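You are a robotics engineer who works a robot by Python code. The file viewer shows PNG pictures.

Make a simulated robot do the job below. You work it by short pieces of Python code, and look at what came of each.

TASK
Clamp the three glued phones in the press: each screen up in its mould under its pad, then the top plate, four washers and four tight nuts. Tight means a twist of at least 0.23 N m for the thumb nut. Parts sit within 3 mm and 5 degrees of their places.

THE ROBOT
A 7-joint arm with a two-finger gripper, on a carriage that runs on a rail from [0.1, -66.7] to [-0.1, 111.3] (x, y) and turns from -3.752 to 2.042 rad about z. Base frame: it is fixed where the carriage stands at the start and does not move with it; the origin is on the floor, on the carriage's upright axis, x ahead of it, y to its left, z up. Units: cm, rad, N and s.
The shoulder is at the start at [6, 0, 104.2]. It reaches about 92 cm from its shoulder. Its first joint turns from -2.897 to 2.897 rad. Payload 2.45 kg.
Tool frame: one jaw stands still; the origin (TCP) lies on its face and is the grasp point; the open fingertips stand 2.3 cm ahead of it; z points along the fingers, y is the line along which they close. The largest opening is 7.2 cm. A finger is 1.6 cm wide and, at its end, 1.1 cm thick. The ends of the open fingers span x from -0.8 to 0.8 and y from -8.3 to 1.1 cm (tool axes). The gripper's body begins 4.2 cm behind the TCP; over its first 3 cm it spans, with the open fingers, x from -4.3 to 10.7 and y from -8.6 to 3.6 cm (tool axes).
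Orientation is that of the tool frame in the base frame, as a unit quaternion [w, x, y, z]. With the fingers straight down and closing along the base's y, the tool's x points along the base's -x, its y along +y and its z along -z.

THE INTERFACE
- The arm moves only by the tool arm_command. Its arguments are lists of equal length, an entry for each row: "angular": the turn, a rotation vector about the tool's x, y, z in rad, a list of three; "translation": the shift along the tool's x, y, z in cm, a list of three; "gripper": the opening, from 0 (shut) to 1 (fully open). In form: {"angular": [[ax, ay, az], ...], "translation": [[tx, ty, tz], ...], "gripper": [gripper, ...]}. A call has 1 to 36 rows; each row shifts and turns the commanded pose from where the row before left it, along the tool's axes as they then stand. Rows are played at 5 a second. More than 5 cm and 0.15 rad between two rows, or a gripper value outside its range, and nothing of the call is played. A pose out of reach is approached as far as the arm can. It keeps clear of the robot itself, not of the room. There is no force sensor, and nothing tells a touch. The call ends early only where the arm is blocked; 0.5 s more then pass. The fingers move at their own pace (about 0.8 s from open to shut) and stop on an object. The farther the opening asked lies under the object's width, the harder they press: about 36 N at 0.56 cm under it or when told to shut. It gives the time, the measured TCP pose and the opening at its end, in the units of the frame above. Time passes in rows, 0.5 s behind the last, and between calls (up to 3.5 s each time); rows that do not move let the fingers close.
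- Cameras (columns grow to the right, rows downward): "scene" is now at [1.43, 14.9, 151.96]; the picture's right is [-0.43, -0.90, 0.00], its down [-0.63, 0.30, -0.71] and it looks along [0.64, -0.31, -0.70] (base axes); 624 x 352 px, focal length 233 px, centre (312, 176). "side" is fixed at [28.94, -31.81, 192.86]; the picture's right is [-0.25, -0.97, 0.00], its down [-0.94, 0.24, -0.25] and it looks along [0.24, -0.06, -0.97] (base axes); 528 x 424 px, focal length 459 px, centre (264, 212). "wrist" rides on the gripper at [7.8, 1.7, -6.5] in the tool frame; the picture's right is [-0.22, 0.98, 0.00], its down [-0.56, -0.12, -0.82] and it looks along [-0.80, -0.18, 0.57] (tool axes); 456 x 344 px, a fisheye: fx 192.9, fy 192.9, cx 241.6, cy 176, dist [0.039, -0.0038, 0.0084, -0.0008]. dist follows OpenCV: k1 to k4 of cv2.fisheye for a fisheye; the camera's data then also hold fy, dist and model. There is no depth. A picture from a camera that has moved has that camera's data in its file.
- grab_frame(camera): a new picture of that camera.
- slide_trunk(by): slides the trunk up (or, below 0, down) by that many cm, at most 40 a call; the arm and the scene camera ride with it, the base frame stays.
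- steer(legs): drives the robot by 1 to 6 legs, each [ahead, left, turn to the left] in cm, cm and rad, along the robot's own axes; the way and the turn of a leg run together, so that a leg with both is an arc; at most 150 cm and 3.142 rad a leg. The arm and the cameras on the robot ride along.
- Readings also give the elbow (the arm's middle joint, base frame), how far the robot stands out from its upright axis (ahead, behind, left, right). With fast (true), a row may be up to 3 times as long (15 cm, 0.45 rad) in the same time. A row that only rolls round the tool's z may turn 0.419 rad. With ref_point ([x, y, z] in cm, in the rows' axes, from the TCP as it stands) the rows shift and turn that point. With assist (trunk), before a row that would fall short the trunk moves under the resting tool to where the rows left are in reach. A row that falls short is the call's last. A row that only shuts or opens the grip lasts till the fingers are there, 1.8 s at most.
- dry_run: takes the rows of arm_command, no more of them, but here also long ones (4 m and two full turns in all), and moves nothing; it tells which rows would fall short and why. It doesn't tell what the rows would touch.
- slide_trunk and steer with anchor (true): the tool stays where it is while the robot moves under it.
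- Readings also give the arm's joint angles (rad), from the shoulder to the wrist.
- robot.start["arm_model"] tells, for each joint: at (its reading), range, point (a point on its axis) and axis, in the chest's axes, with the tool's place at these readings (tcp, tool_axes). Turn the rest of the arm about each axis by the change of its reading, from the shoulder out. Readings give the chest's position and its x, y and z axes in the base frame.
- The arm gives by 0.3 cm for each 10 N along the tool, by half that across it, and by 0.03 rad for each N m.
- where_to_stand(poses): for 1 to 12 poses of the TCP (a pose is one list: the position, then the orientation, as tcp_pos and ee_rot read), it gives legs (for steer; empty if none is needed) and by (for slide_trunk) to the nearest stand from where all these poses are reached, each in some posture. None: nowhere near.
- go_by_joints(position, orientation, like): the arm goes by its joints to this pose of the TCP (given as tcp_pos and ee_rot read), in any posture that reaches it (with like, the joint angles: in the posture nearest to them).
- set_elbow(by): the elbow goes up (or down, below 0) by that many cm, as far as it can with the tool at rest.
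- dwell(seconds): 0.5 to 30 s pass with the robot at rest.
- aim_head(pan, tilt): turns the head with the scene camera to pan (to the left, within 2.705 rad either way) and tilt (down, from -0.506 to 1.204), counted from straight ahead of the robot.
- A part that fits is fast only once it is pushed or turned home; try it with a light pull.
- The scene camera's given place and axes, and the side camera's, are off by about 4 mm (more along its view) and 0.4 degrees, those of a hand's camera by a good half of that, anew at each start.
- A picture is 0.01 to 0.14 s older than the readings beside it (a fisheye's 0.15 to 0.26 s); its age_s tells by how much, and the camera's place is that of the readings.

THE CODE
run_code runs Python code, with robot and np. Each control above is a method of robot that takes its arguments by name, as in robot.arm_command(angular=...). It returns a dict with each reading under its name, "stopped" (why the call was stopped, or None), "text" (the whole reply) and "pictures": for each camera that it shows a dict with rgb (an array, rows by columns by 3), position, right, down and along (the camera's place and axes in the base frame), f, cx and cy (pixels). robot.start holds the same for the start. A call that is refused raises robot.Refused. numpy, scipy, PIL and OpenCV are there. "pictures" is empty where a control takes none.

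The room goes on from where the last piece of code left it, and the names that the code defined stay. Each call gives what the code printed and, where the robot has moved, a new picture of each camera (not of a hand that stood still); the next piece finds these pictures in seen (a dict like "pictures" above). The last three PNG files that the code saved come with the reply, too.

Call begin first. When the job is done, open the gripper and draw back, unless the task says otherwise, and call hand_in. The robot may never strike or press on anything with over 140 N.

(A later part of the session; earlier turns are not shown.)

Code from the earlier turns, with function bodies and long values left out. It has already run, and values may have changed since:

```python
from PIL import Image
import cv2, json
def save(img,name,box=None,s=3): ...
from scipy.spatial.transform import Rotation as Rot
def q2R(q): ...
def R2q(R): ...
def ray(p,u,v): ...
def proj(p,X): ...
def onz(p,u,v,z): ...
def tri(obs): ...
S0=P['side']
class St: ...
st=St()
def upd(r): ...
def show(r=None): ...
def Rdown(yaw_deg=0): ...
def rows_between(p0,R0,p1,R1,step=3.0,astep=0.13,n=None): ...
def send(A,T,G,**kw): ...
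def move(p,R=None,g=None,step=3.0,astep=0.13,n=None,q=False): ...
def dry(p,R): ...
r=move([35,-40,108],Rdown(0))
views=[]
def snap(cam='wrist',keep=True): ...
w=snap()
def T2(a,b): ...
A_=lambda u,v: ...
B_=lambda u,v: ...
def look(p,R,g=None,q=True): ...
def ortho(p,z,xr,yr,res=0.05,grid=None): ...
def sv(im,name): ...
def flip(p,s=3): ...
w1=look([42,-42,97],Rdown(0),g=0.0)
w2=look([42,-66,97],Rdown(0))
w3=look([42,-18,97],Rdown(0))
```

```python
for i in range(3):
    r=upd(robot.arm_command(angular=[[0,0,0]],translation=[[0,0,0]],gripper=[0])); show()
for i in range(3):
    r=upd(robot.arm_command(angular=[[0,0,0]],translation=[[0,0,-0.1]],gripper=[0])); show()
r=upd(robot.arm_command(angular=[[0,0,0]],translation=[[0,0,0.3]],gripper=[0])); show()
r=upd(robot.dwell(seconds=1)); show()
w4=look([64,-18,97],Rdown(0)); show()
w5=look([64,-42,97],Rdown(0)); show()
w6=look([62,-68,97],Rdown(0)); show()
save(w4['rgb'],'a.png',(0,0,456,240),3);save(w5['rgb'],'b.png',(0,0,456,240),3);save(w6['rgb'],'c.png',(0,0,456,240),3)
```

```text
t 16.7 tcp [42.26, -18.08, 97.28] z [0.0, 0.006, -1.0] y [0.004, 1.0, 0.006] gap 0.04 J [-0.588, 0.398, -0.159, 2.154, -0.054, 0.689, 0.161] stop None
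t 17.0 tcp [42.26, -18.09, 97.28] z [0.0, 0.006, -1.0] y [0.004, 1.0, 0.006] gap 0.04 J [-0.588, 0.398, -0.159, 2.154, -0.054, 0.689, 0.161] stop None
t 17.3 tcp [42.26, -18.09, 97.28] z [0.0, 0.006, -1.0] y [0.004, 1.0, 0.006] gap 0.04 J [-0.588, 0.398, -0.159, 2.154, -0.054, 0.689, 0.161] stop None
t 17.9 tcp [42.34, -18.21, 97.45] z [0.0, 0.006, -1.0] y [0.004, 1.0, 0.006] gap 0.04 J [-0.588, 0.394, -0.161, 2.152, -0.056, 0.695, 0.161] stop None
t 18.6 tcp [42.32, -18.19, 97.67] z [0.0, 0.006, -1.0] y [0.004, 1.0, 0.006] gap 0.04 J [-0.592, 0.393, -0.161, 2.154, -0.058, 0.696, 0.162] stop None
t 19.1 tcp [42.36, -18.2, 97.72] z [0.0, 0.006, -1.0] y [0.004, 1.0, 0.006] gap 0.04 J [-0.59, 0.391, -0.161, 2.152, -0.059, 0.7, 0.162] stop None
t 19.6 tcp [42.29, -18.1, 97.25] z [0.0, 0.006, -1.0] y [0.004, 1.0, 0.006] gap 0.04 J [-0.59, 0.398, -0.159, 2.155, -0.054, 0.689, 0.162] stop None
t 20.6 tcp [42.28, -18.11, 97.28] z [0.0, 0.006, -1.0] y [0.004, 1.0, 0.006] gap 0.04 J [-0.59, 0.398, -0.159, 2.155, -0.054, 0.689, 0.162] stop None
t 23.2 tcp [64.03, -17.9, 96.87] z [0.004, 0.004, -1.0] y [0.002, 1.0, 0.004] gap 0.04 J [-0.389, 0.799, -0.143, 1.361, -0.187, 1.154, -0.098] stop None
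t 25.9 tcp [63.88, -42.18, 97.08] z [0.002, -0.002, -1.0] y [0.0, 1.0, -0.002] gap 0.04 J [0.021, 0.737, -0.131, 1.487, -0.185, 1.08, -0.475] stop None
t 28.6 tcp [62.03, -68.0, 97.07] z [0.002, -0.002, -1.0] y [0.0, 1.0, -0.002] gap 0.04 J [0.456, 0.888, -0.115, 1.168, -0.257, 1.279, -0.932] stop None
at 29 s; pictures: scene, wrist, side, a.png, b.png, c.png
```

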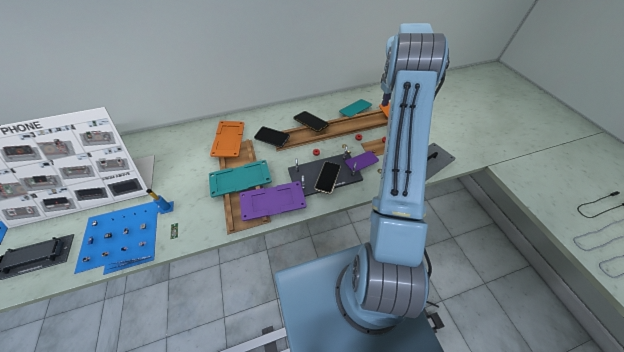

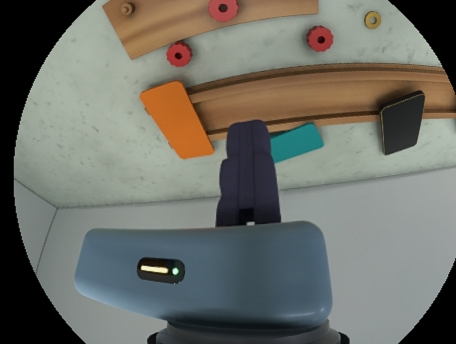

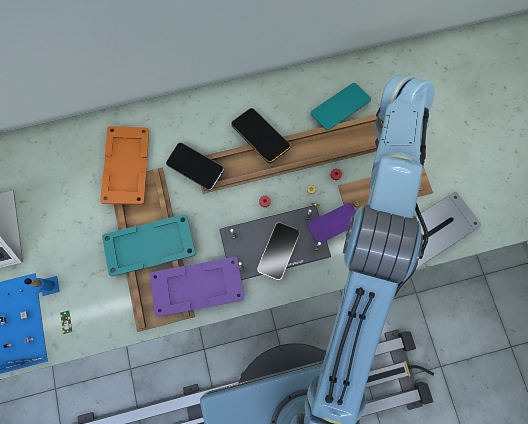

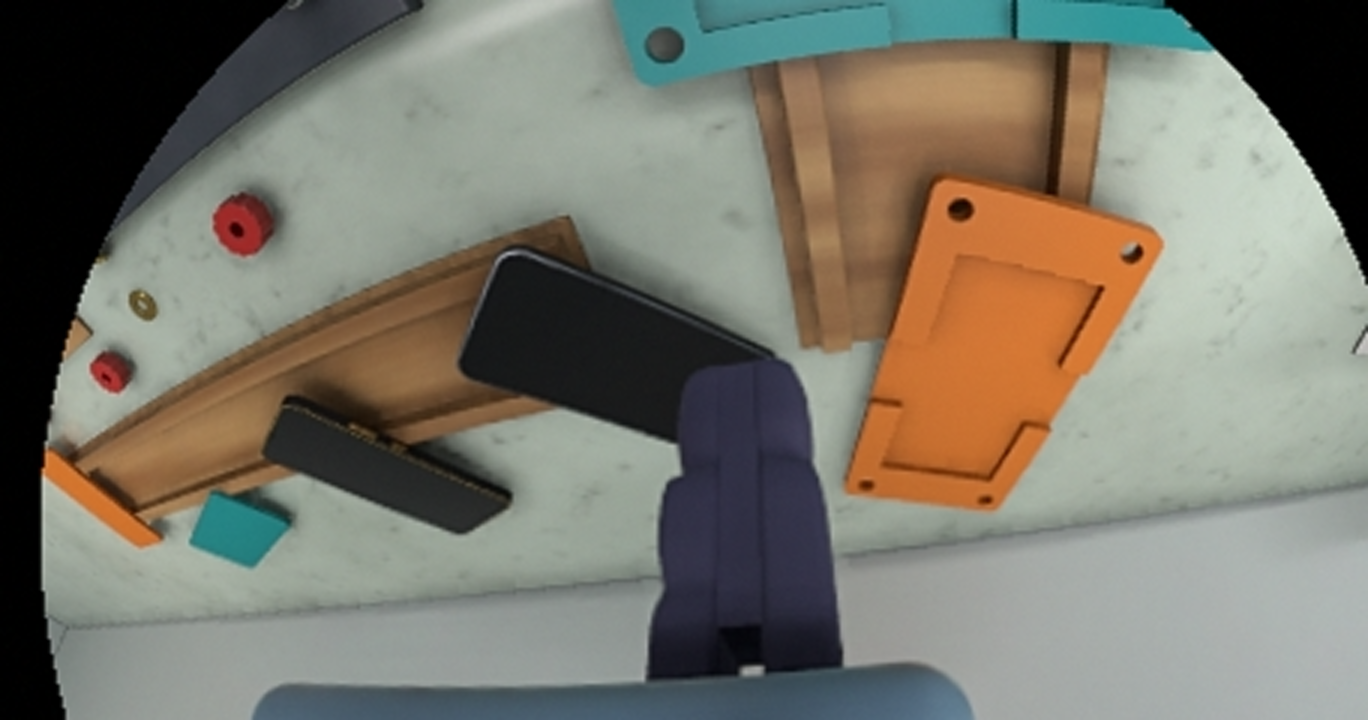

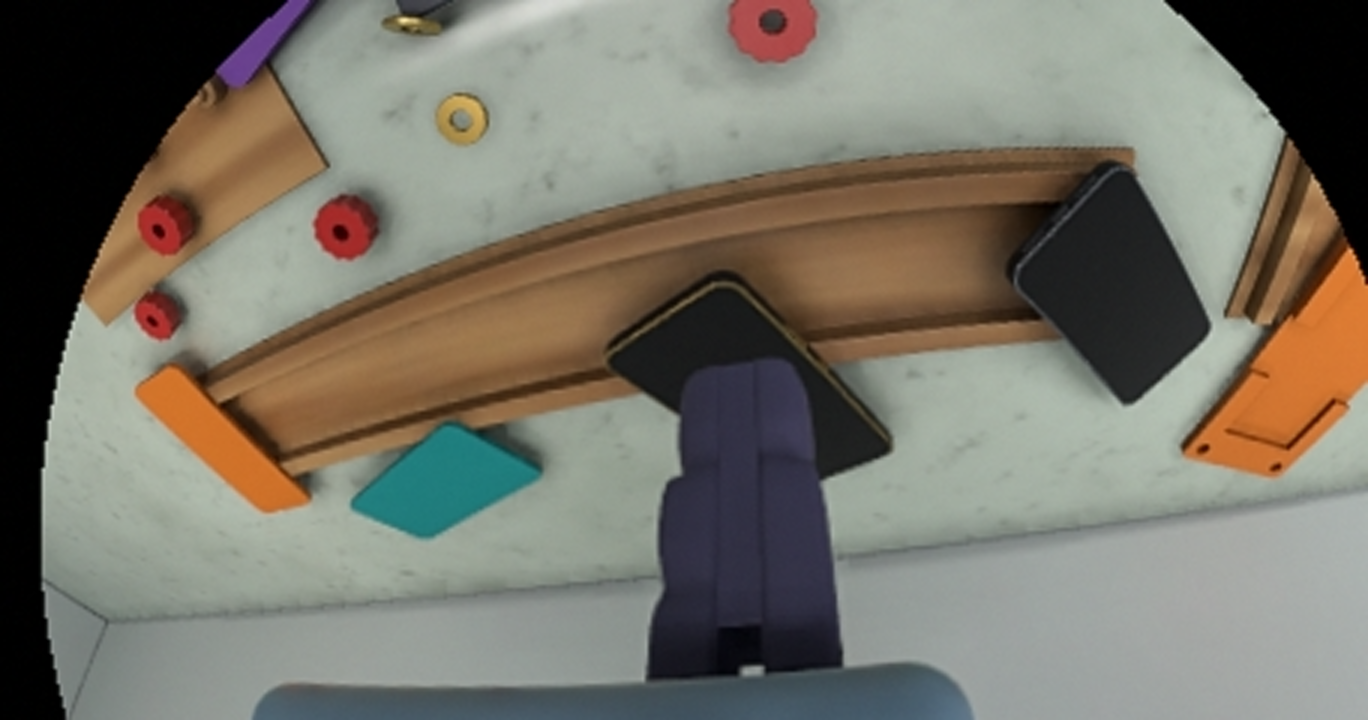

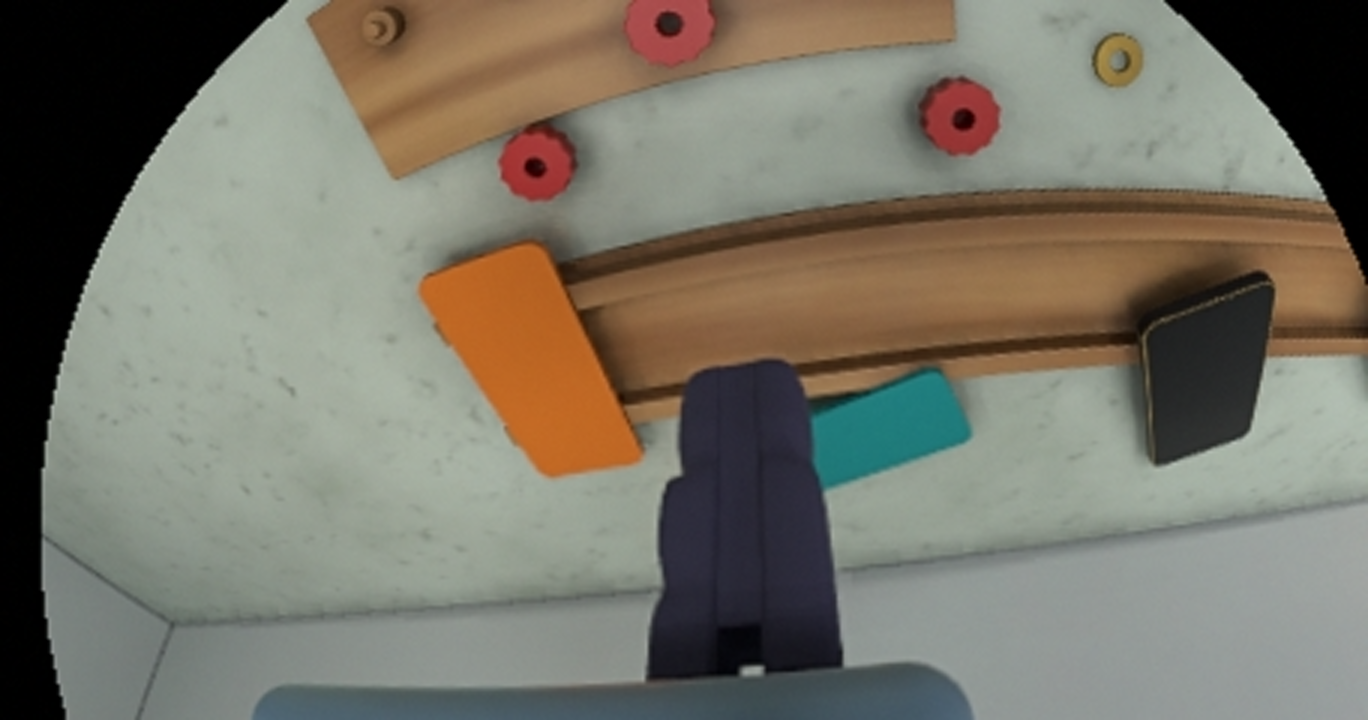

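```python
st.cp=st.p.copy(); st.cR=st.R.copy(); log=[]
def move(p,R=None,g=None,step=3.0,astep=0.13,n=None,q=False,**kw):
    p=np.array(p,float); R=st.cR if R is None else R; g=st.grip if g is None else g
    A,T=rows_between(st.cp,st.cR,p,R,step,astep,n)
    r=send(A,T,[g]*len(A),**kw)
    if r['stopped']: print(r['text']); st.cp=st.p.copy(); st.cR=st.R.copy(); raise RuntimeError('stopped')
    st.cp=p.copy(); st.cR=R.copy()
    if not q: show(r); err()
    return r
def err(pr=True):
    e=st.p-st.cp; a=Rot.from_matrix(st.R@st.cR.T).as_rotvec()
    if pr: print('   err',e.round(2),'ang',a.round(4).tolist())
    return e,a
def look(p,R,g=None,q=True):
    move(p,R,g,q=True); upd(robot.dwell(seconds=0.5)); v=snap(); v['cp']=st.cp.copy(); v['cR']=st.cR.copy(); e,a=err(False); log.append((st.cp.copy(),st.cR.copy(),e,a))
    print('view',len(views)-1,st.p,e.round(2),a.round(4).tolist(),'J',st.r['joint angles']); return v
look([74,-60,97],Rdown(0))
look([76,-30,97],Rdown(0))
look([76,-10,98],Rdown(60))
look([66,-30,97],Rdown(90))
look([50,-46,97],Rdown(90))
look([48,-62,97],Rdown(90))
look([48,-58,97],Rdown(0))
look([50,-55,97],Rdown(-90))
look([50,-32,97],Rdown(-90))
look([70,-52,97],Rdown(-90))
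look([72,-30,97],Rdown(-90))
look([52,-45,97],Rdown(-175))
look([45,-62,97],Rdown(-175))
```

```text
view 7 [ 74.03 -59.79  97.08] [0.03 0.21 0.08] [0.0, 0.004, -0.002] J [0.304, 1.236, -0.159, 0.415, -0.421, 1.813, -0.935]
view 8 [ 75.93 -29.83  97.01] [-0.07  0.17  0.01] [0.0, 0.006, -0.002] J [-0.136, 1.108, -0.143, 0.702, -0.347, 1.606, -0.438]
view 9 [ 75.65 -16.46  97.75] [-0.35 -6.46 -0.25] [-0.0003, 0.0045, -0.343] J [-0.284, 1.323, -0.089, 0.201, -0.565, 1.986, -1.096]
view 10 [ 59.64 -31.81  96.75] [-6.36 -1.81 -0.25] [0.0014, 0.0014, -0.341] J [0.0, 0.654, 0.12, 1.672, -0.354, 0.962, -1.326]
view 11 [ 39.26 -41.71  96.92] [-10.74   4.29  -0.08] [0.0014, 0.0014, -0.341] J [0.286, 0.295, 0.141, 2.37, -0.23, 0.562, -1.449]
view 12 [ 32.14 -56.13  96.83] [-15.86   5.87  -0.17] [0.0014, 0.0014, -0.341] J [0.738, 0.284, 0.099, 2.396, -0.202, 0.541, -1.957]
view 13 [ 33.47 -52.34  96.74] [-14.53   5.66  -0.26] [0.0, 0.002, -0.3375] J [0.29, 0.274, -0.276, 2.424, 0.026, 0.532, -0.501]
view 14 [ 36.34 -50.3   96.88] [-13.66   4.7   -0.12] [-0.0028, 0.0028, -0.3426] J [-0.18, 0.365, -0.723, 2.377, 0.314, 0.625, 0.822]
view 15 [ 43.91 -28.53  96.86] [-6.09  3.47 -0.14] [-0.0, 0.0028, -0.3426] J [-0.763, 0.463, -0.698, 2.213, 0.319, 0.731, 1.412]
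view 16 [ 55.92 -53.78  96.71] [-14.08  -1.78  -0.29] [-0.0028, 0.0028, -0.3426] J [-0.066, 0.716, -0.611, 1.705, 0.229, 1.035, 0.873]
view 17 [ 65.35 -33.99  96.82] [-6.65 -3.99 -0.18] [-0.0028, 0.0028, -0.3426] J [-0.389, 0.846, -0.613, 1.433, 0.192, 1.211, 1.236]
view 18 [ 41.52 -41.48  96.83] [-10.48   3.52  -0.17] [0.0021, -0.0019, -0.334] J [-0.74, 0.609, -1.152, 2.3, 0.621, 0.895, 2.122]
view 19 [ 29.23 -55.04  96.87] [-15.77   6.96  -0.13] [0.004, 0.0002, -0.332] J [-0.272, 0.463, -1.162, 2.48, 0.602, 0.719, 1.665]
at 64 s; pictures: scene, wrist, side
```

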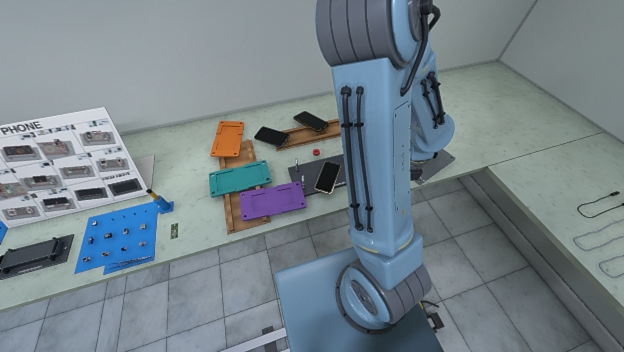

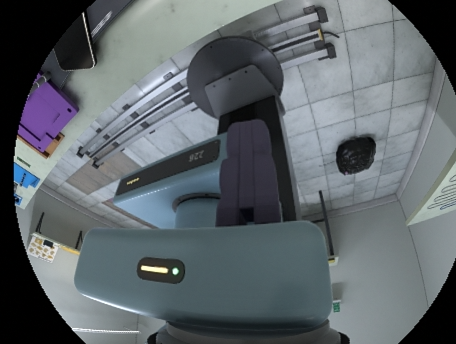

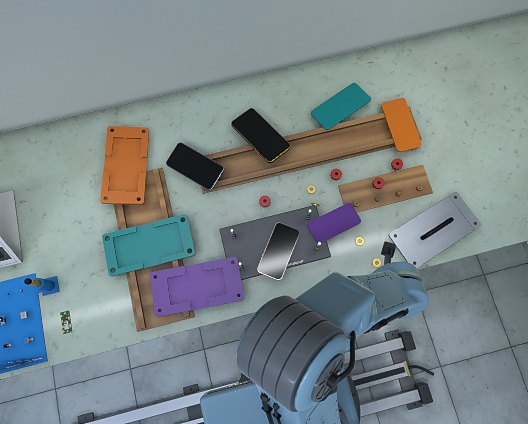

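```python
st.cp=st.p.copy(); st.cR=st.R.copy()
def dryrows(A,T):
    # merge to <=36 rows is the caller's job
    return robot.dry_run(angular=A,translation=T,gripper=[st.grip]*len(A))['text']
def dry(p,R,n=12):
    A,T=rows_between(st.cp,st.cR,np.array(p,float),R,n=n)
    return dryrows(A,T)
def move(p,R=None,g=None,step=3.0,astep=0.13,n=None,q=False,check=True,tol=0.8,**kw):
    p=np.array(p,float); R=st.cR if R is None else R; g=st.grip if g is None else g
    A,T=rows_between(st.cp,st.cR,p,R,step,astep,n)
    if check and (np.linalg.norm(p-st.cp)>1.5 or Rot.from_matrix(R.T@st.cR).magnitude()>0.1):
        t=dry(p,R,min(len(A),36))
        if not t.startswith('every row is in reach'): raise RuntimeError('dry: '+t)
    r=send(A,T,[g]*len(A),**kw)
    if r['stopped']: print(r['text']); st.cp=st.p.copy(); st.cR=st.R.copy(); raise RuntimeError('stopped')
    st.cp=p.copy(); st.cR=R.copy()
    e,a=err(False)
    if 'short' in r['text'] or np.linalg.norm(e)>tol or np.linalg.norm(a)>0.06:
        print(r['text']); err(); raise RuntimeError('tracking')
    if not q: show(r); err()
    return r
print(dry([80,-5,98],st.cR))
print(st.r['text'])
ims=[cv2.resize(v['rgb'][:240],None,fx=1,fy=1) for v in views[7:19]]
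sv(np.vstack([np.hstack(ims[i:i+3]) for i in range(0,12,3)]),'a.png')
```

```text
would fall short: row 11, 12 (row 11: the arm is stretched; short by 2.7 cm and 0.0 rad; no clear posture reaches the last pose from here; with assist the robot looks for a place from which the rows are in reach)
clock: 64.4
tcp_pos: [29.23, -55.04, 96.87]
ee_rot: [-0.002, 0.992, -0.122, 0.0]
finger_gap: 0.04
joint angles: [-0.272, 0.463, -1.162, 2.48, 0.602, 0.719, 1.665]
elbow: [25.8, -34.27, 139.93]
trunk travel left (down, up): [-52.5, 6.5]
robot x, y, heading: [-0.2, -35.87, -0.001]
stands out: [39.3, 22.8, 168.4, 51.7]
chest position: [0.02, -36.07, 104.15]
chest axes: [[1.0, -0.0031, 0.0], [0.0031, 1.0, 0.0], [0.0, 0.0, 1.0]]
head pan, tilt: [-0.302, 0.948]
at 64 s; pictures: scene, wrist, side, a.png
```

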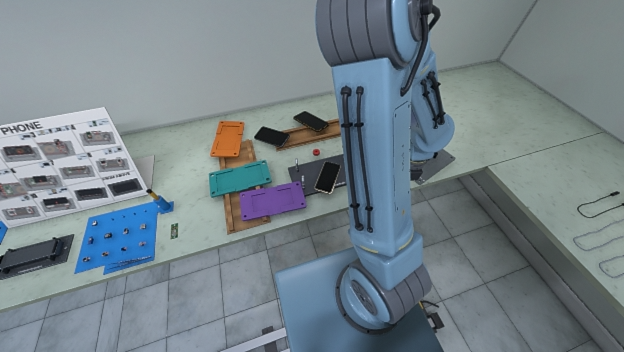

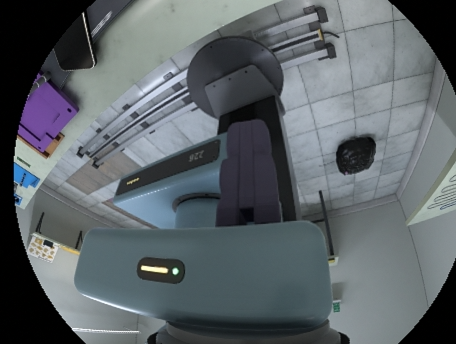

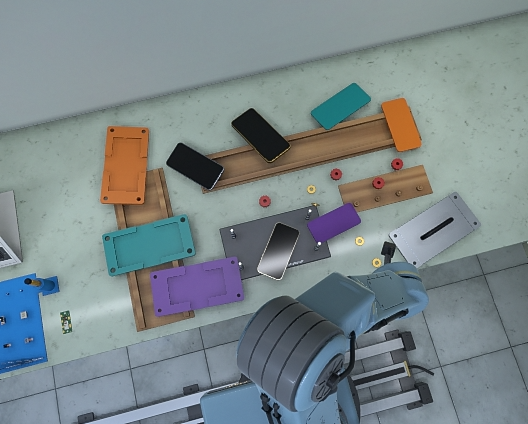

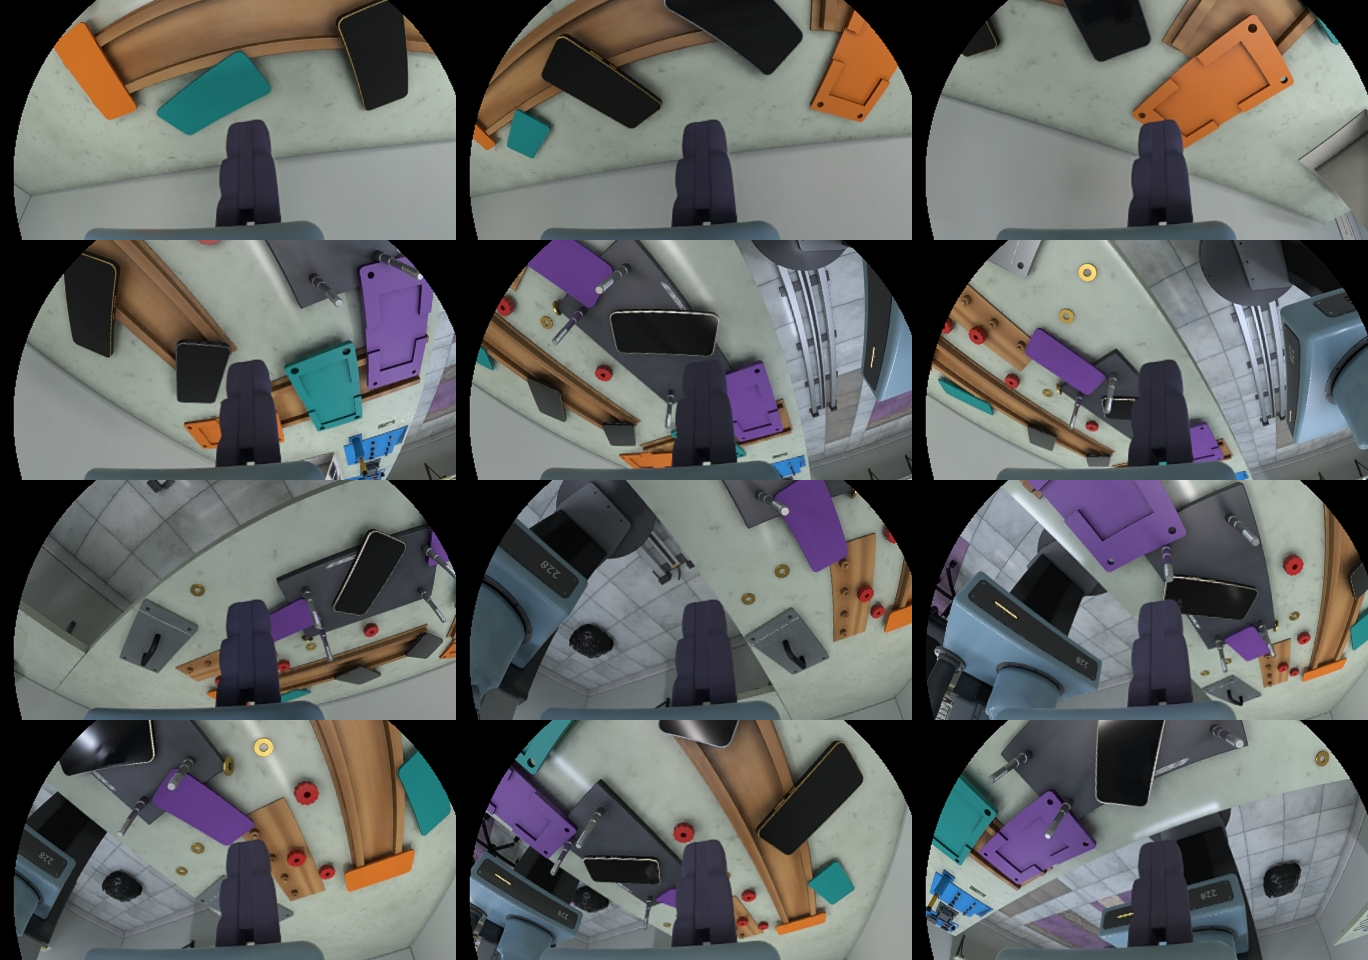

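```python
look([45,-56,97],Rdown(-175))
look([52,-40,97],Rdown(-175))
look([58,-60,97],Rdown(-175))
look([62,-25,97],Rdown(-175))
look([52,-58,97],Rdown(-90))
look([48,-52,97],Rdown(90))
a=ortho(views[2],79.3,(33,70),(-80,-40),0.06,5); b=ortho(views[22],79.3,(33,70),(-80,-40),0.06,5)
c=ortho(views[24],79.3,(33,70),(-80,-40),0.06,5); d=ortho(views[16],79.3,(33,70),(-80,-40),0.06,5)
sv(np.vstack([np.hstack([a,b]),np.hstack([c,d])]),'a.png')
```

```text
view 20 [ 44.99 -56.22  97.16] [-0.01 -0.22  0.16] [0.0037, 0.0062, -0.0092] J [-0.223, 0.66, -0.96, 2.042, 0.483, 0.976, 1.627]
view 21 [ 52.19 -40.21  96.64] [ 0.19 -0.21 -0.36] [0.0037, 0.0062, -0.0092] J [-0.599, 0.73, -0.981, 1.955, 0.501, 1.054, 1.979]
view 22 [ 58.02 -60.29  97.  ] [ 0.02 -0.29  0.  ] [0.0037, 0.0062, -0.0092] J [-0.072, 0.894, -0.878, 1.522, 0.386, 1.281, 1.721]
view 23 [ 62.15 -25.51  96.85] [ 0.15 -0.51 -0.15] [0.0037, 0.0062, -0.0092] J [-0.726, 0.923, -0.944, 1.531, 0.436, 1.316, 2.292]
view 24 [ 51.96 -58.32  96.76] [-0.04 -0.32 -0.24] [-0.0, 0.0028, -0.0085] J [0.099, 0.646, -0.499, 1.784, 0.154, 0.951, 0.527]
view 25 [ 47.99 -52.04  96.85] [-0.01 -0.04 -0.15] [0.0, 0.0057, -0.0057] J [0.627, 0.506, 0.347, 2.002, -0.476, 0.791, -1.881]
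at 83 s; pictures: scene, wrist, side, a.png
```

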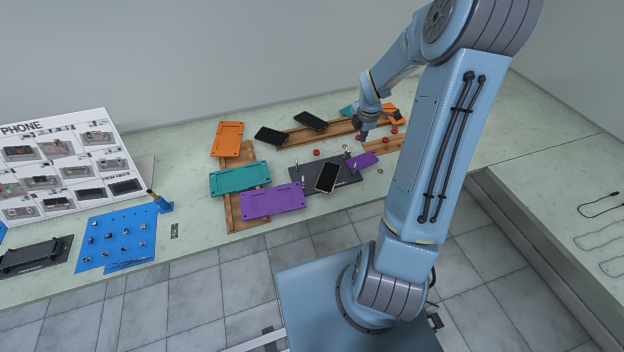

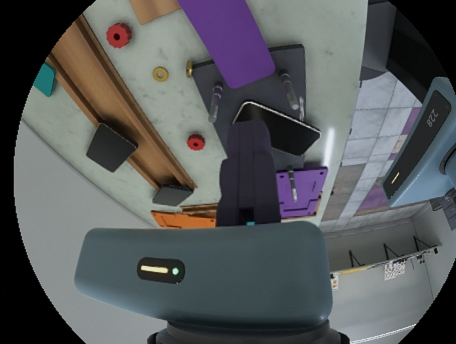

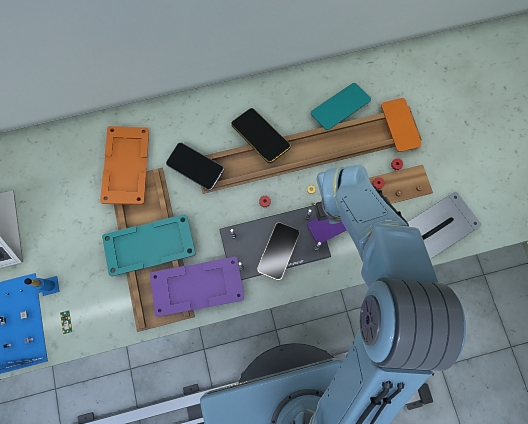

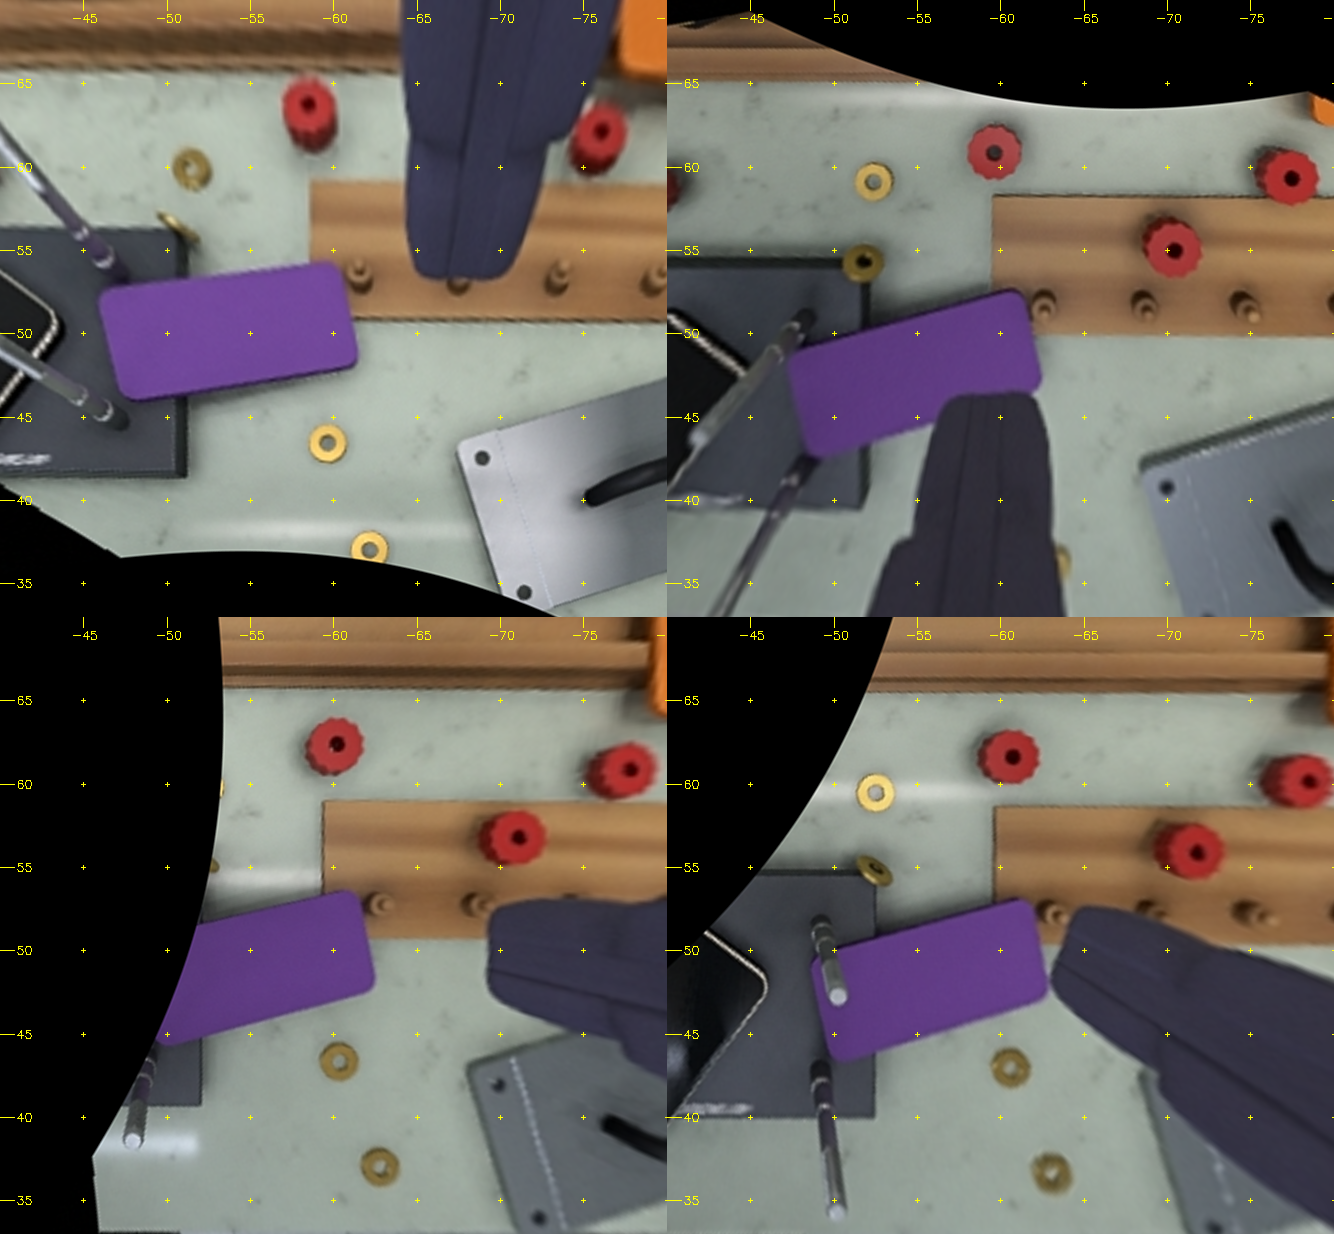

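```python
from scipy.optimize import least_squares
from scipy import ndimage as ndi
stack=np.stack([v['rgb'] for v in views[1:]]).astype(np.float32)
sd=stack.std(0).mean(2); med=np.median(stack,0)
own=np.zeros((344,456),np.uint8)
cv2.fillPoly(own,[np.array([(224,120),(266,116),(274,150),(284,220),(326,218),(456,218),(456,344),(0,344),(0,225),(212,224),(216,158),(224,152)])],1)
valid=((med.sum(2)>25)&(own==0)); valid=ndi.binary_erosion(valid,iterations=2)
def patchgrid(X,h,res,ex=(1,0,0),ey=(0,1,0)):
    t=np.arange(-h,h+res/2,res); A,B=np.meshgrid(t,t,indexing='ij')
    return np.array(X)+A[...,None]*np.array(ex)+B[...,None]*np.array(ey),A,B
def samp(p,G,mask=None):
    uv=proj(p,G.reshape(-1,3)).astype(np.float32); u=uv[:,0].reshape(G.shape[:2]); v=uv[:,1].reshape(G.shape[:2])
    im=cv2.remap(p['rgb'],u,v,cv2.INTER_CUBIC)
    if mask is None: return im
    return im,cv2.remap(mask.astype(np.uint8),u,v,cv2.INTER_NEAREST)
def seg(im,kind):
    f=im.astype(np.float32)+1; r,g,b=f[...,0],f[...,1],f[...,2]
    if kind=='w': return (r-b)/(r+b)>0.13
    if kind=='n': return (r-g)/(r+g)>0.16
    if kind=='p': return ~(((b-g)/(b+g)>0.17)&(b>75))
    if kind=='t': return ~(((g-r)/(g+r)>0.25)&(g>70))
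    if kind=='o': return ~(((r-b)/(r+b)>0.45)&(r>125))
    if kind=='k': return g<0.7*np.median(g)
def detect(p,X,kind,rad,mask=valid,srch=1.6):
    G,A,B=patchgrid(X,rad+srch+0.3,0.04); im,m=samp(p,G,mask if p.get('model')=='fisheye' else np.ones(p['rgb'].shape[:2]))
    s=ndi.binary_fill_holes(ndi.binary_opening(seg(im,kind),iterations=2)); L,n=ndi.label(s); best=None
    for i in range(1,n+1):
        k=L==i; a=k.sum()*0.0016; 
        if k[0].any() or k[-1].any() or k[:,0].any() or k[:,-1].any() or (ndi.binary_dilation(k,iterations=3)&(m==0)).any(): continue
        lo,hi=(0.7,1.45) if kind=='w' else ((0.8,2.4) if kind=='n' else (0.5,1.6))
        if not lo<a/(np.pi*rad**2)<hi: continue
        c=np.array([A[k].mean(),B[k].mean()])
        if np.linalg.norm(c)<srch and (best is None or np.linalg.norm(c)<np.linalg.norm(best[0])): best=(c,a)
    if best is None: return None
    return proj(p,np.array(X)+[best[0][0],best[0][1],0])[0],np.sqrt(best[1]/np.pi)
F={'w1':([37,-62.5,80.1],'w',1.1),'w2':([43.2,-60,80.1],'w',1.1),'w3':([59.2,-52.2,80.1],'w',1.1),
'n1':([60.2,-40,80.8],'n',1.5),'n2':([61.3,-59.4,80.8],'n',1.5),'n3':([56,-69.5,81.2],'n',1.5),'n4':([59.7,-76,80.8],'n',1.5),
'p1':([37.9,-27.7,83],'p',.48),'p2':([46,-28,83],'p',.48),'p3':([39.1,-9.1,83],'p',.48),'p4':([47.1,-9.5,83],'p',.48),
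't1':([51.2,-18.6,83],'t',.58),'t2':([59.2,-18.6,83],'t',.58),'t3':([51.2,0,83],'t',.58),'t4':([59.2,0,83],'t',.58),
'o1':([67.3,-9,83],'o',.53),'o2':([69.2,-1.2,83],'o',.53),'o3':([85.5,-13.5,81.5],'o',.53),'o4':([87.5,-5.6,81.7],'o',.53),
'k1':([34.5,-71.3,81],'k',.48),'k2':([42.2,-69,81],'k',.48),'k3':([47.8,-87,81],'k',.48),'k4':([40,-89.3,81],'k',.48)}
def collect(F,vs,srch=1.6):
    obs=[]
    for i,v in vs:
        for nm,(X,k,rad) in F.items():
            d=np.array(X)-v['position']
            if -d[2]/np.linalg.norm(d)<0.5 or d@v['along']<0: continue
            o=detect(v,X,k,rad,srch=srch)
            if o is not None: obs.append((i,nm,o[0],o[1]))
    return obs
obs=collect(F,list(enumerate(views))[1:])
from collections import Counter
print(Counter(o[1] for o in obs)); print(Counter(o[0] for o in obs))
for nm in F:
    oo=[o for o in obs if o[1]==nm]
    if len(oo)>1:
        X,e=tri([(views[o[0]],*o[2]) for o in oo]); print(nm,X,np.round(e,2),'r',np.round(np.median([o[3] for o in oo]),2))
```

```text
Counter({'w3': 12, 'n2': 10, 'w1': 9, 'w2': 8, 'k1': 7, 'k2': 7, 'n1': 6, 'p2': 6, 'n4': 6, 'p1': 5, 't1': 4, 't2': 4, 'o2': 3, 'o3': 2, 'k4': 2, 'p3': 1, 'p4': 1, 't3': 1, 't4': 1, 'o1': 1, 'o4': 1, 'n3': 1, 'k3': 1})
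Counter({22: 9, 1: 8, 3: 7, 16: 6, 2: 5, 4: 5, 12: 5, 14: 5, 20: 5, 24: 5, 13: 4, 15: 4, 21: 4, 23: 4, 5: 3, 6: 3, 10: 3, 17: 3, 18: 3, 25: 3, 8: 2, 11: 2, 9: 1})
w1 [ 37.06 -62.87  79.76] [0.33 0.35 0.35 0.32 0.07 0.38 0.29 0.41 0.33] r 1.12
w2 [ 43.32 -60.29  79.84] [0.29 0.56 0.33 0.33 0.02 0.36 0.48 0.27] r 1.13
w3 [ 59.2  -52.21  79.96] [0.36 0.44 0.34 0.4  0.28 0.36 0.24 0.59 0.32 0.41 0.64 0.25] r 1.16
n1 [ 58.87 -39.75  81.09] [0.34 0.28 0.27 0.55 0.44 0.26] r 1.78
n2 [ 61.31 -59.31  80.93] [0.16 0.36 0.29 0.42 0.22 0.31 0.14 0.45 0.34 0.29] r 1.67
n4 [ 59.96 -75.24  81.27] [0.53 0.28 0.24 0.12 0.57 0.23] r 1.85
p1 [ 37.66 -27.82  81.89] [0.52 0.11 0.24 0.5  0.28] r 0.38
p2 [ 45.7  -28.54  81.81] [0.16 0.68 0.48 0.15 0.11 0.2 ] r 0.36
t1 [ 50.9  -18.92  82.25] [0.53 0.4  0.45 0.47] r 0.57
t2 [ 58.82 -18.82  82.27] [0.45 0.29 0.22 0.61] r 0.56
o2 [68.91 -0.99 82.26] [0.28 0.42 0.46] r 0.58
o3 [ 85.19 -13.36  80.87] [0.1 0.1] r 0.47
k1 [ 34.59 -71.71  80.4 ] [0.31 0.25 0.27 0.08 0.43 0.32 0.3 ] r 0.38
k2 [ 42.23 -69.28  80.54] [0.37 0.6  0.33 0.34 0.37 0.4  0.25] r 0.4
k4 [ 40.44 -89.68  81.15] [0.07 0.07] r 0.41
at 83 s; pictures: none, as the robot has not moved
```

```python
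def camR(p):
    M=np.stack([p['right'],p['down'],p['along']],1); U,_,Vt=np.linalg.svd(M); return U@Vt
def corr(p,m,d=None):
    q=dict(p); R=camR(p); R2=R@Rot.from_rotvec(m[3:6]).as_matrix(); pos=np.array(p['position'])+R@m[:3]
    if d is not None: R2=Rot.from_rotvec(d[3:]).as_matrix()@R2; pos=pos+d[:3]
    q['position']=pos;q['right'],q['down'],q['along']=R2.T; return q
def BA(obs,F,m0=np.zeros(6),sp=0.05,sa=0.002,spx=0.35):
    names=[n for n in F if sum(o[1]==n for o in obs)>=2]; obs=[o for o in obs if o[1] in names]
    vi=sorted(set(o[0] for o in obs)); nv=len(vi)
    x0=np.concatenate([m0,np.zeros(6*nv),np.concatenate([F[n][0] for n in names])])
    by={i:[o for o in obs if o[0]==i] for i in vi}
    def res(x,split=False):
        m=x[:6];D=x[6:6+6*nv].reshape(nv,6);X=x[6+6*nv:].reshape(-1,3);r=[]
        for j,i in enumerate(vi):
            q=corr(views[i],m,D[j]); uv=proj(q,[X[names.index(o[1])] for o in by[i]])
            r.append(((uv-np.array([o[2] for o in by[i]]))/spx).ravel())
        r=np.concatenate(r)
        if split: return r*spx,D,X
        return np.concatenate([r,(D[:,:3]/sp).ravel(),(D[:,3:]/sa).ravel(),m[:3]/0.3,m[3:]/0.006])
    s=least_squares(res,x0,loss='soft_l1',f_scale=1.5,x_scale='jac')
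    r,D,X=res(s.x,True); C=np.linalg.inv(s.jac.T@s.jac)
    print('mount',s.x[:3].round(3).tolist(),s.x[3:6].round(4).tolist(),'sd',np.sqrt(np.diag(C))[:6].round(4).tolist())
    print('px rms',np.sqrt((r**2).mean()).round(3),'med',np.median(abs(r)).round(3),'D rms',D.std(0).round(4).tolist())
    return s.x[:6],dict(zip(vi,D)),dict(zip(names,X))
M,D,XX=BA(obs,F)
for n in XX: F[n]=(XX[n],)+F[n][1:]
obs=collect(F,[(i,corr(v,M)) for i,v in enumerate(views)][1:],srch=1.0); print(len(obs))
M,D,XX=BA(obs,F,M)
for n in XX: F[n]=(XX[n],)+F[n][1:]; print(n,XX[n],sum(o[1]==n for o in obs),np.round(np.median([o[3] for o in obs if o[1]==n]),2))
for i in D: print(i,D[i][:3].round(2),D[i][3:].round(4).tolist())
```

```text
mount [-0.242, 0.064, 0.063] [-0.0053, -0.0009, -0.0074] sd [0.0335, 0.2504, 0.1774, 0.0017, 0.0012, 0.001]
px rms 0.118 med 0.079 D rms [0.0241, 0.0188, 0.0276, 0.0011, 0.0011, 0.0007]
108
mount [-0.238, 0.068, 0.072] [-0.005, -0.0008, -0.0077] sd [0.0298, 0.251, 0.1776, 0.0016, 0.0011, 0.0009]
px rms 0.116 med 0.073 D rms [0.0233, 0.0184, 0.0392, 0.0011, 0.0011, 0.0007]
w1 [ 37.06 -62.69  80.15] 9 1.12
w2 [ 43.25 -60.23  80.17] 8 1.13
w3 [ 59.19 -52.26  80.17] 12 1.15
n1 [ 58.8  -39.89  81.26] 9 1.73
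n2 [ 61.19 -59.34  81.32] 10 1.65
n4 [ 59.88 -75.34  81.3 ] 6 1.82
p1 [ 37.69 -28.01  82.26] 6 0.38
p2 [ 45.67 -28.53  82.28] 7 0.37
t1 [ 50.94 -19.01  82.39] 6 0.58
t2 [ 58.95 -19.    82.38] 5 0.59
o2 [68.87 -1.63 82.89] 3 0.59
o3 [ 85.15 -13.81  81.06] 2 0.48
k1 [ 34.61 -71.48  80.81] 7 0.39
k2 [ 42.24 -69.08  80.8 ] 9 0.38
k3 [ 47.95 -87.04  80.79] 2 0.38
k4 [ 40.34 -89.43  80.82] 3 0.39
1 [ 0.03 -0.02 -0.09] [-0.0016, 0.0008, -0.0016]
2 [ 0.   -0.02  0.05] [-0.0005, -0.0016, -0.0004]
3 [ 0.01  0.02 -0.  ] [0.0009, -0.0006, 0.0006]
4 [-0.   -0.03  0.05] [-0.0015, -0.0005, -0.0009]
5 [-0.   -0.01  0.01] [-0.0005, 0.0, -0.0001]
6 [-0.04  0.02  0.  ] [0.0012, 0.0013, -0.0001]
8 [-0.   -0.   -0.01] [-0.0003, 0.0003, -0.0]
9 [ 0.01 -0.01 -0.01] [-0.0009, -0.0004, -0.0003]
10 [ 0.01  0.01 -0.02] [-0.0003, -0.0005, -0.0002]
11 [-0.02  0.01 -0.  ] [0.0005, 0.0016, -0.0001]
12 [ 0.02  0.03 -0.01] [0.001, 0.0002, 0.0011]
13 [-0.01  0.02 -0.02] [0.0013, 0.0005, 0.0]
14 [ 0.01 -0.01  0.01] [-0.0009, -0.0009, -0.0004]
15 [-0.06 -0.01  0.  ] [-0.0003, 0.0023, -0.0016]
16 [ 0.04 -0.   -0.01] [0.0, -0.0026, 0.0012]
17 [0.01 0.01 0.05] [-0.0008, 0.0004, 0.0008]
18 [-0.02 -0.02  0.03] [-0.0016, 0.0011, 0.0001]
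19 [0.01 0.   0.  ] [0.0003, -0.0003, -0.0005]
20 [-0.03 -0.01 -0.13] [-0.0001, -0.0003, 0.0005]
21 [-0.03  0.01  0.03] [0.0008, 0.0014, -0.0003]
22 [ 0.03  0.02 -0.03] [0.0014, -0.0008, 0.0006]
23 [ 0.01  0.03 -0.01] [0.002, -0.0004, 0.0008]
24 [ 0.01 -0.    0.04] [-0.0012, -0.0001, 0.0008]
25 [-0.02 -0.04 -0.02] [-0.0022, 0.001, 0.0001]
at 83 s; pictures: none, as the robot has not moved
```

```python
def Rt(yaw,ax=0,ay=0): return Rdown(yaw)@Rot.from_euler('xy',[ax,ay],degrees=True).as_matrix()
# re-centre my estimate of the commanded pose on the readings
st.cR=Rot.from_rotvec([0,0.003,-0.006]).as_matrix()@st.cR
move([48,-56,102],Rdown(0))
for p,R in [([52,-58,99],Rt(0,0,30)),([56,-56,100],Rt(0,0,40)),([36,-58,96],Rt(0,0,-20)),([44,-48,98],Rt(0,30,0)),([44,-68,98],Rt(0,-30,0)),
            ([52,-40,100],Rt(0,0,35)),([52,-20,100],Rt(0,0,35)),([48,-15,98],Rt(0,20,15))]:
    try: v=look(p,R)
    except RuntimeError as e: print(e)
ims=[v['rgb'][:240] for v in views[26:]]
while len(ims)%3: ims.append(ims[0]*0)
sv(np.vstack([np.hstack(ims[i:i+3]) for i in range(0,len(ims),3)]),'a.png')
```

```text
t 86.4 tcp [47.93, -56.06, 101.76] z [0.002, -0.008, -1.0] y [0.006, 1.0, -0.008] gap 0.04 J [0.412, 0.428, -0.037, 1.906, -0.236, 0.939, -0.7] stop None
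   err [-0.07 -0.06 -0.24] ang [-0.008, -0.002, -0.006]
view 26 [ 52.05 -58.19  98.92] [ 0.05 -0.19 -0.08] [-0.0035, -0.0016, -0.0053] J [0.305, 0.77, -0.122, 1.44, -0.637, 1.698, -0.88]
view 27 [ 56.04 -56.11  99.98] [ 0.04 -0.11 -0.02] [-0.0038, -0.0002, 0.0014] J [0.234, 0.92, -0.154, 1.154, -0.866, 2.15, -1.098]
view 28 [ 35.8  -58.14  95.8 ] [-0.2  -0.14 -0.2 ] [-0.0036, -0.0006, -0.0027] J [1.14, 0.353, 0.463, 2.433, 0.478, 0.164, -1.272]
view 29 [ 43.83 -47.96  97.98] [-0.17  0.04 -0.02] [-0.0022, 0.0014, -0.0024] J [-0.616, 0.546, -0.874, 2.246, -0.386, 0.517, -0.068]
view 30 [ 43.99 -68.17  97.87] [-0.01 -0.17 -0.13] [-0.0016, -0.0005, 0.0019] J [0.726, 0.716, -0.148, 1.595, 0.0, 1.531, -1.539]
view 31 [ 52.05 -40.16  99.87] [ 0.05 -0.16 -0.13] [-0.0018, -0.0034, -0.0057] J [-0.099, 0.717, -0.267, 1.564, -0.473, 1.791, -0.744]
view 32 [ 52.11 -20.05  99.55] [ 0.11 -0.05 -0.45] [-0.0012, 0.0048, -0.0038] J [-0.375, 0.763, -0.159, 1.464, -0.351, 1.857, -0.445]
view 33 [ 48.2  -15.09  97.8 ] [ 0.2  -0.09 -0.2 ] [0.0001, -0.0018, -0.0031] J [-0.744, 0.682, -0.316, 1.677, -0.408, 1.41, 0.01]
at 106 s; pictures: scene, wrist, side, a.png
```

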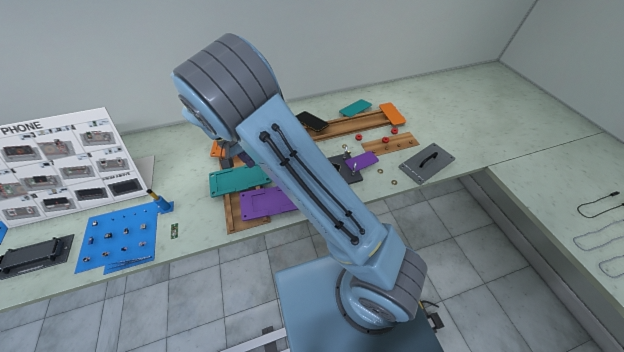

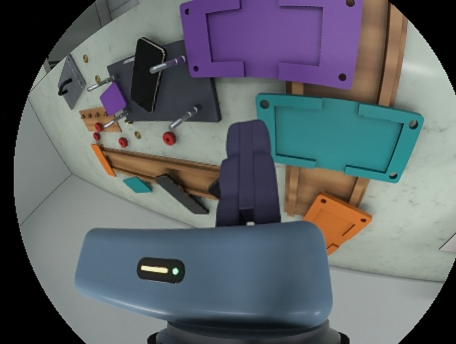

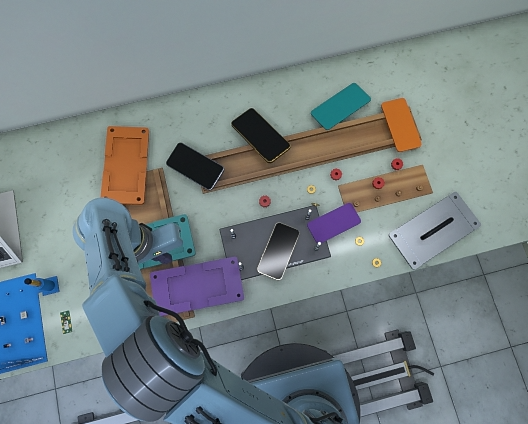

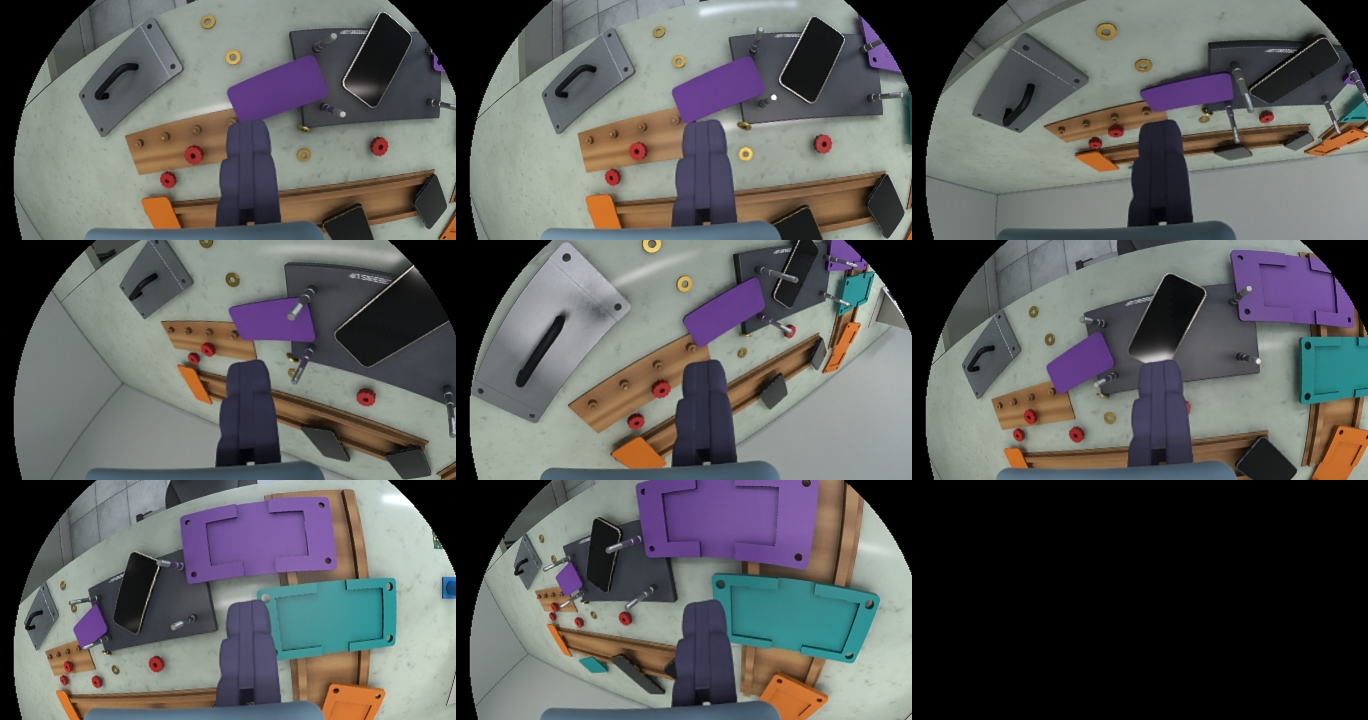

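```python
for n in ['p3','p4','t3','t4']: F[n]=(np.array(F[n][0])*[1,1,0]+[0,-0.4,82.4],)+F[n][1:]
F['n3']=([55.8,-69.5,81.7],'n',1.5)
for n in ['p1','p2','p3','p4']: F[n]=(F[n][0],'p',0.42)
for n in ['k1','k2','k3','k4']: F[n]=(F[n][0],'k',0.42)
obs=collect(F,[(i,corr(v,M)) for i,v in enumerate(views)][1:],srch=1.0); print(len(obs))
M,D,XX=BA(obs,F,M,sp=0.05,sa=0.0017,spx=0.2)
for n in XX: F[n]=(XX[n],)+F[n][1:]; print(n,XX[n],sum(o[1]==n for o in obs),np.round(np.median([o[3] for o in obs if o[1]==n]),2))
V=[corr(v,M,D.get(i)) for i,v in enumerate(views)]
so=collect(F,[(0,S0)],srch=1.3); so=[o for o in so if o[1] in XX]; print([o[1] for o in so])
s=least_squares(lambda m:np.concatenate([((proj(corr(S0,m),[XX[o[1]] for o in so])-[o[2] for o in so])/0.2).ravel(),m[:3]/0.5,m[3:]/0.007]),np.zeros(6),loss='soft_l1')
MS=s.x; print(MS.round(4).tolist(), (s.fun[:-6]*0.2).round(2)); SC=corr(S0,MS)
# camera in tool frame
v=views[-1]; print(v['tR'].T@(V[-1]['position']-v['tp']), v['tR'].T@(v['position']-v['tp']))
print(np.mean([v['tR'].T@(v['position']-v['tp']) for v in views],0).round(3), np.std([v['tR'].T@(v['position']-v['tp']) for v in views],0).round(3))
```

```text
183
mount [-0.234, -0.015, 0.149] [-0.0041, -0.0006, -0.008] sd [0.0177, 0.0476, 0.0387, 0.0008, 0.0007, 0.0006]
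px rms 0.089 med 0.05 D rms [0.038, 0.0255, 0.0561, 0.001, 0.0011, 0.0008]
w1 [ 37.09 -62.68  80.04] 14 1.13
w2 [ 43.27 -60.23  80.05] 15 1.13
w3 [ 59.19 -52.26  80.05] 17 1.15
n1 [ 58.79 -39.88  81.15] 15 1.71
n2 [ 61.2  -59.34  81.19] 12 1.67
n3 [ 56.09 -68.99  81.42] 2 1.82
n4 [ 59.9  -75.34  81.16] 10 1.75
p1 [ 37.68 -28.01  82.14] 12 0.36
p2 [ 45.64 -28.52  82.12] 11 0.37
p3 [38.82 -9.24 82.38] 3 0.37
p4 [46.8  -9.72 82.39] 4 0.36
t1 [ 50.94 -19.01  82.29] 8 0.58
t2 [ 58.93 -18.99  82.28] 6 0.58
t3 [50.89 -0.17 82.27] 4 0.57
t4 [58.9  -0.13 82.24] 4 0.57
o2 [68.86 -1.63 82.79] 3 0.59
o3 [ 85.14 -13.81  80.94] 2 0.48
k1 [ 34.64 -71.49  80.67] 12 0.4
k2 [ 42.26 -69.08  80.67] 15 0.38
k3 [ 47.97 -87.02  80.66] 6 0.38
k4 [ 40.36 -89.42  80.66] 6 0.4
['w1', 'w2', 'w3', 'n1', 'n2', 'n3', 'n4', 'p1', 'p3', 'p4', 't1', 't2', 't3', 't4', 'o3', 'k1', 'k2', 'k3', 'k4']
[0.4085, 0.3837, 0.1296, -0.0013, -0.001, -0.0002] [-0.06 -0.08 -0.03  0.    0.   -0.02  0.03 -0.03  0.04 -0.01  0.01  0.45  0.13  0.11 -0.06 -0.18  0.11 -0.04 -0.07  0.08  0.01 -0.03  0.02  0.03 -0.16  0.14
  0.01  0.22  0.14 -0.28  0.03 -0.05 -0.06  0.05  0.07 -0.07 -0.11 -0.09]
[ 7.79  1.55 -6.3 ] [ 7.92  1.8  -6.35]
[ 7.79  1.75 -6.5 ] [0.08 0.09 0.09]
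at 106 s; pictures: none, as the robot has not moved
```

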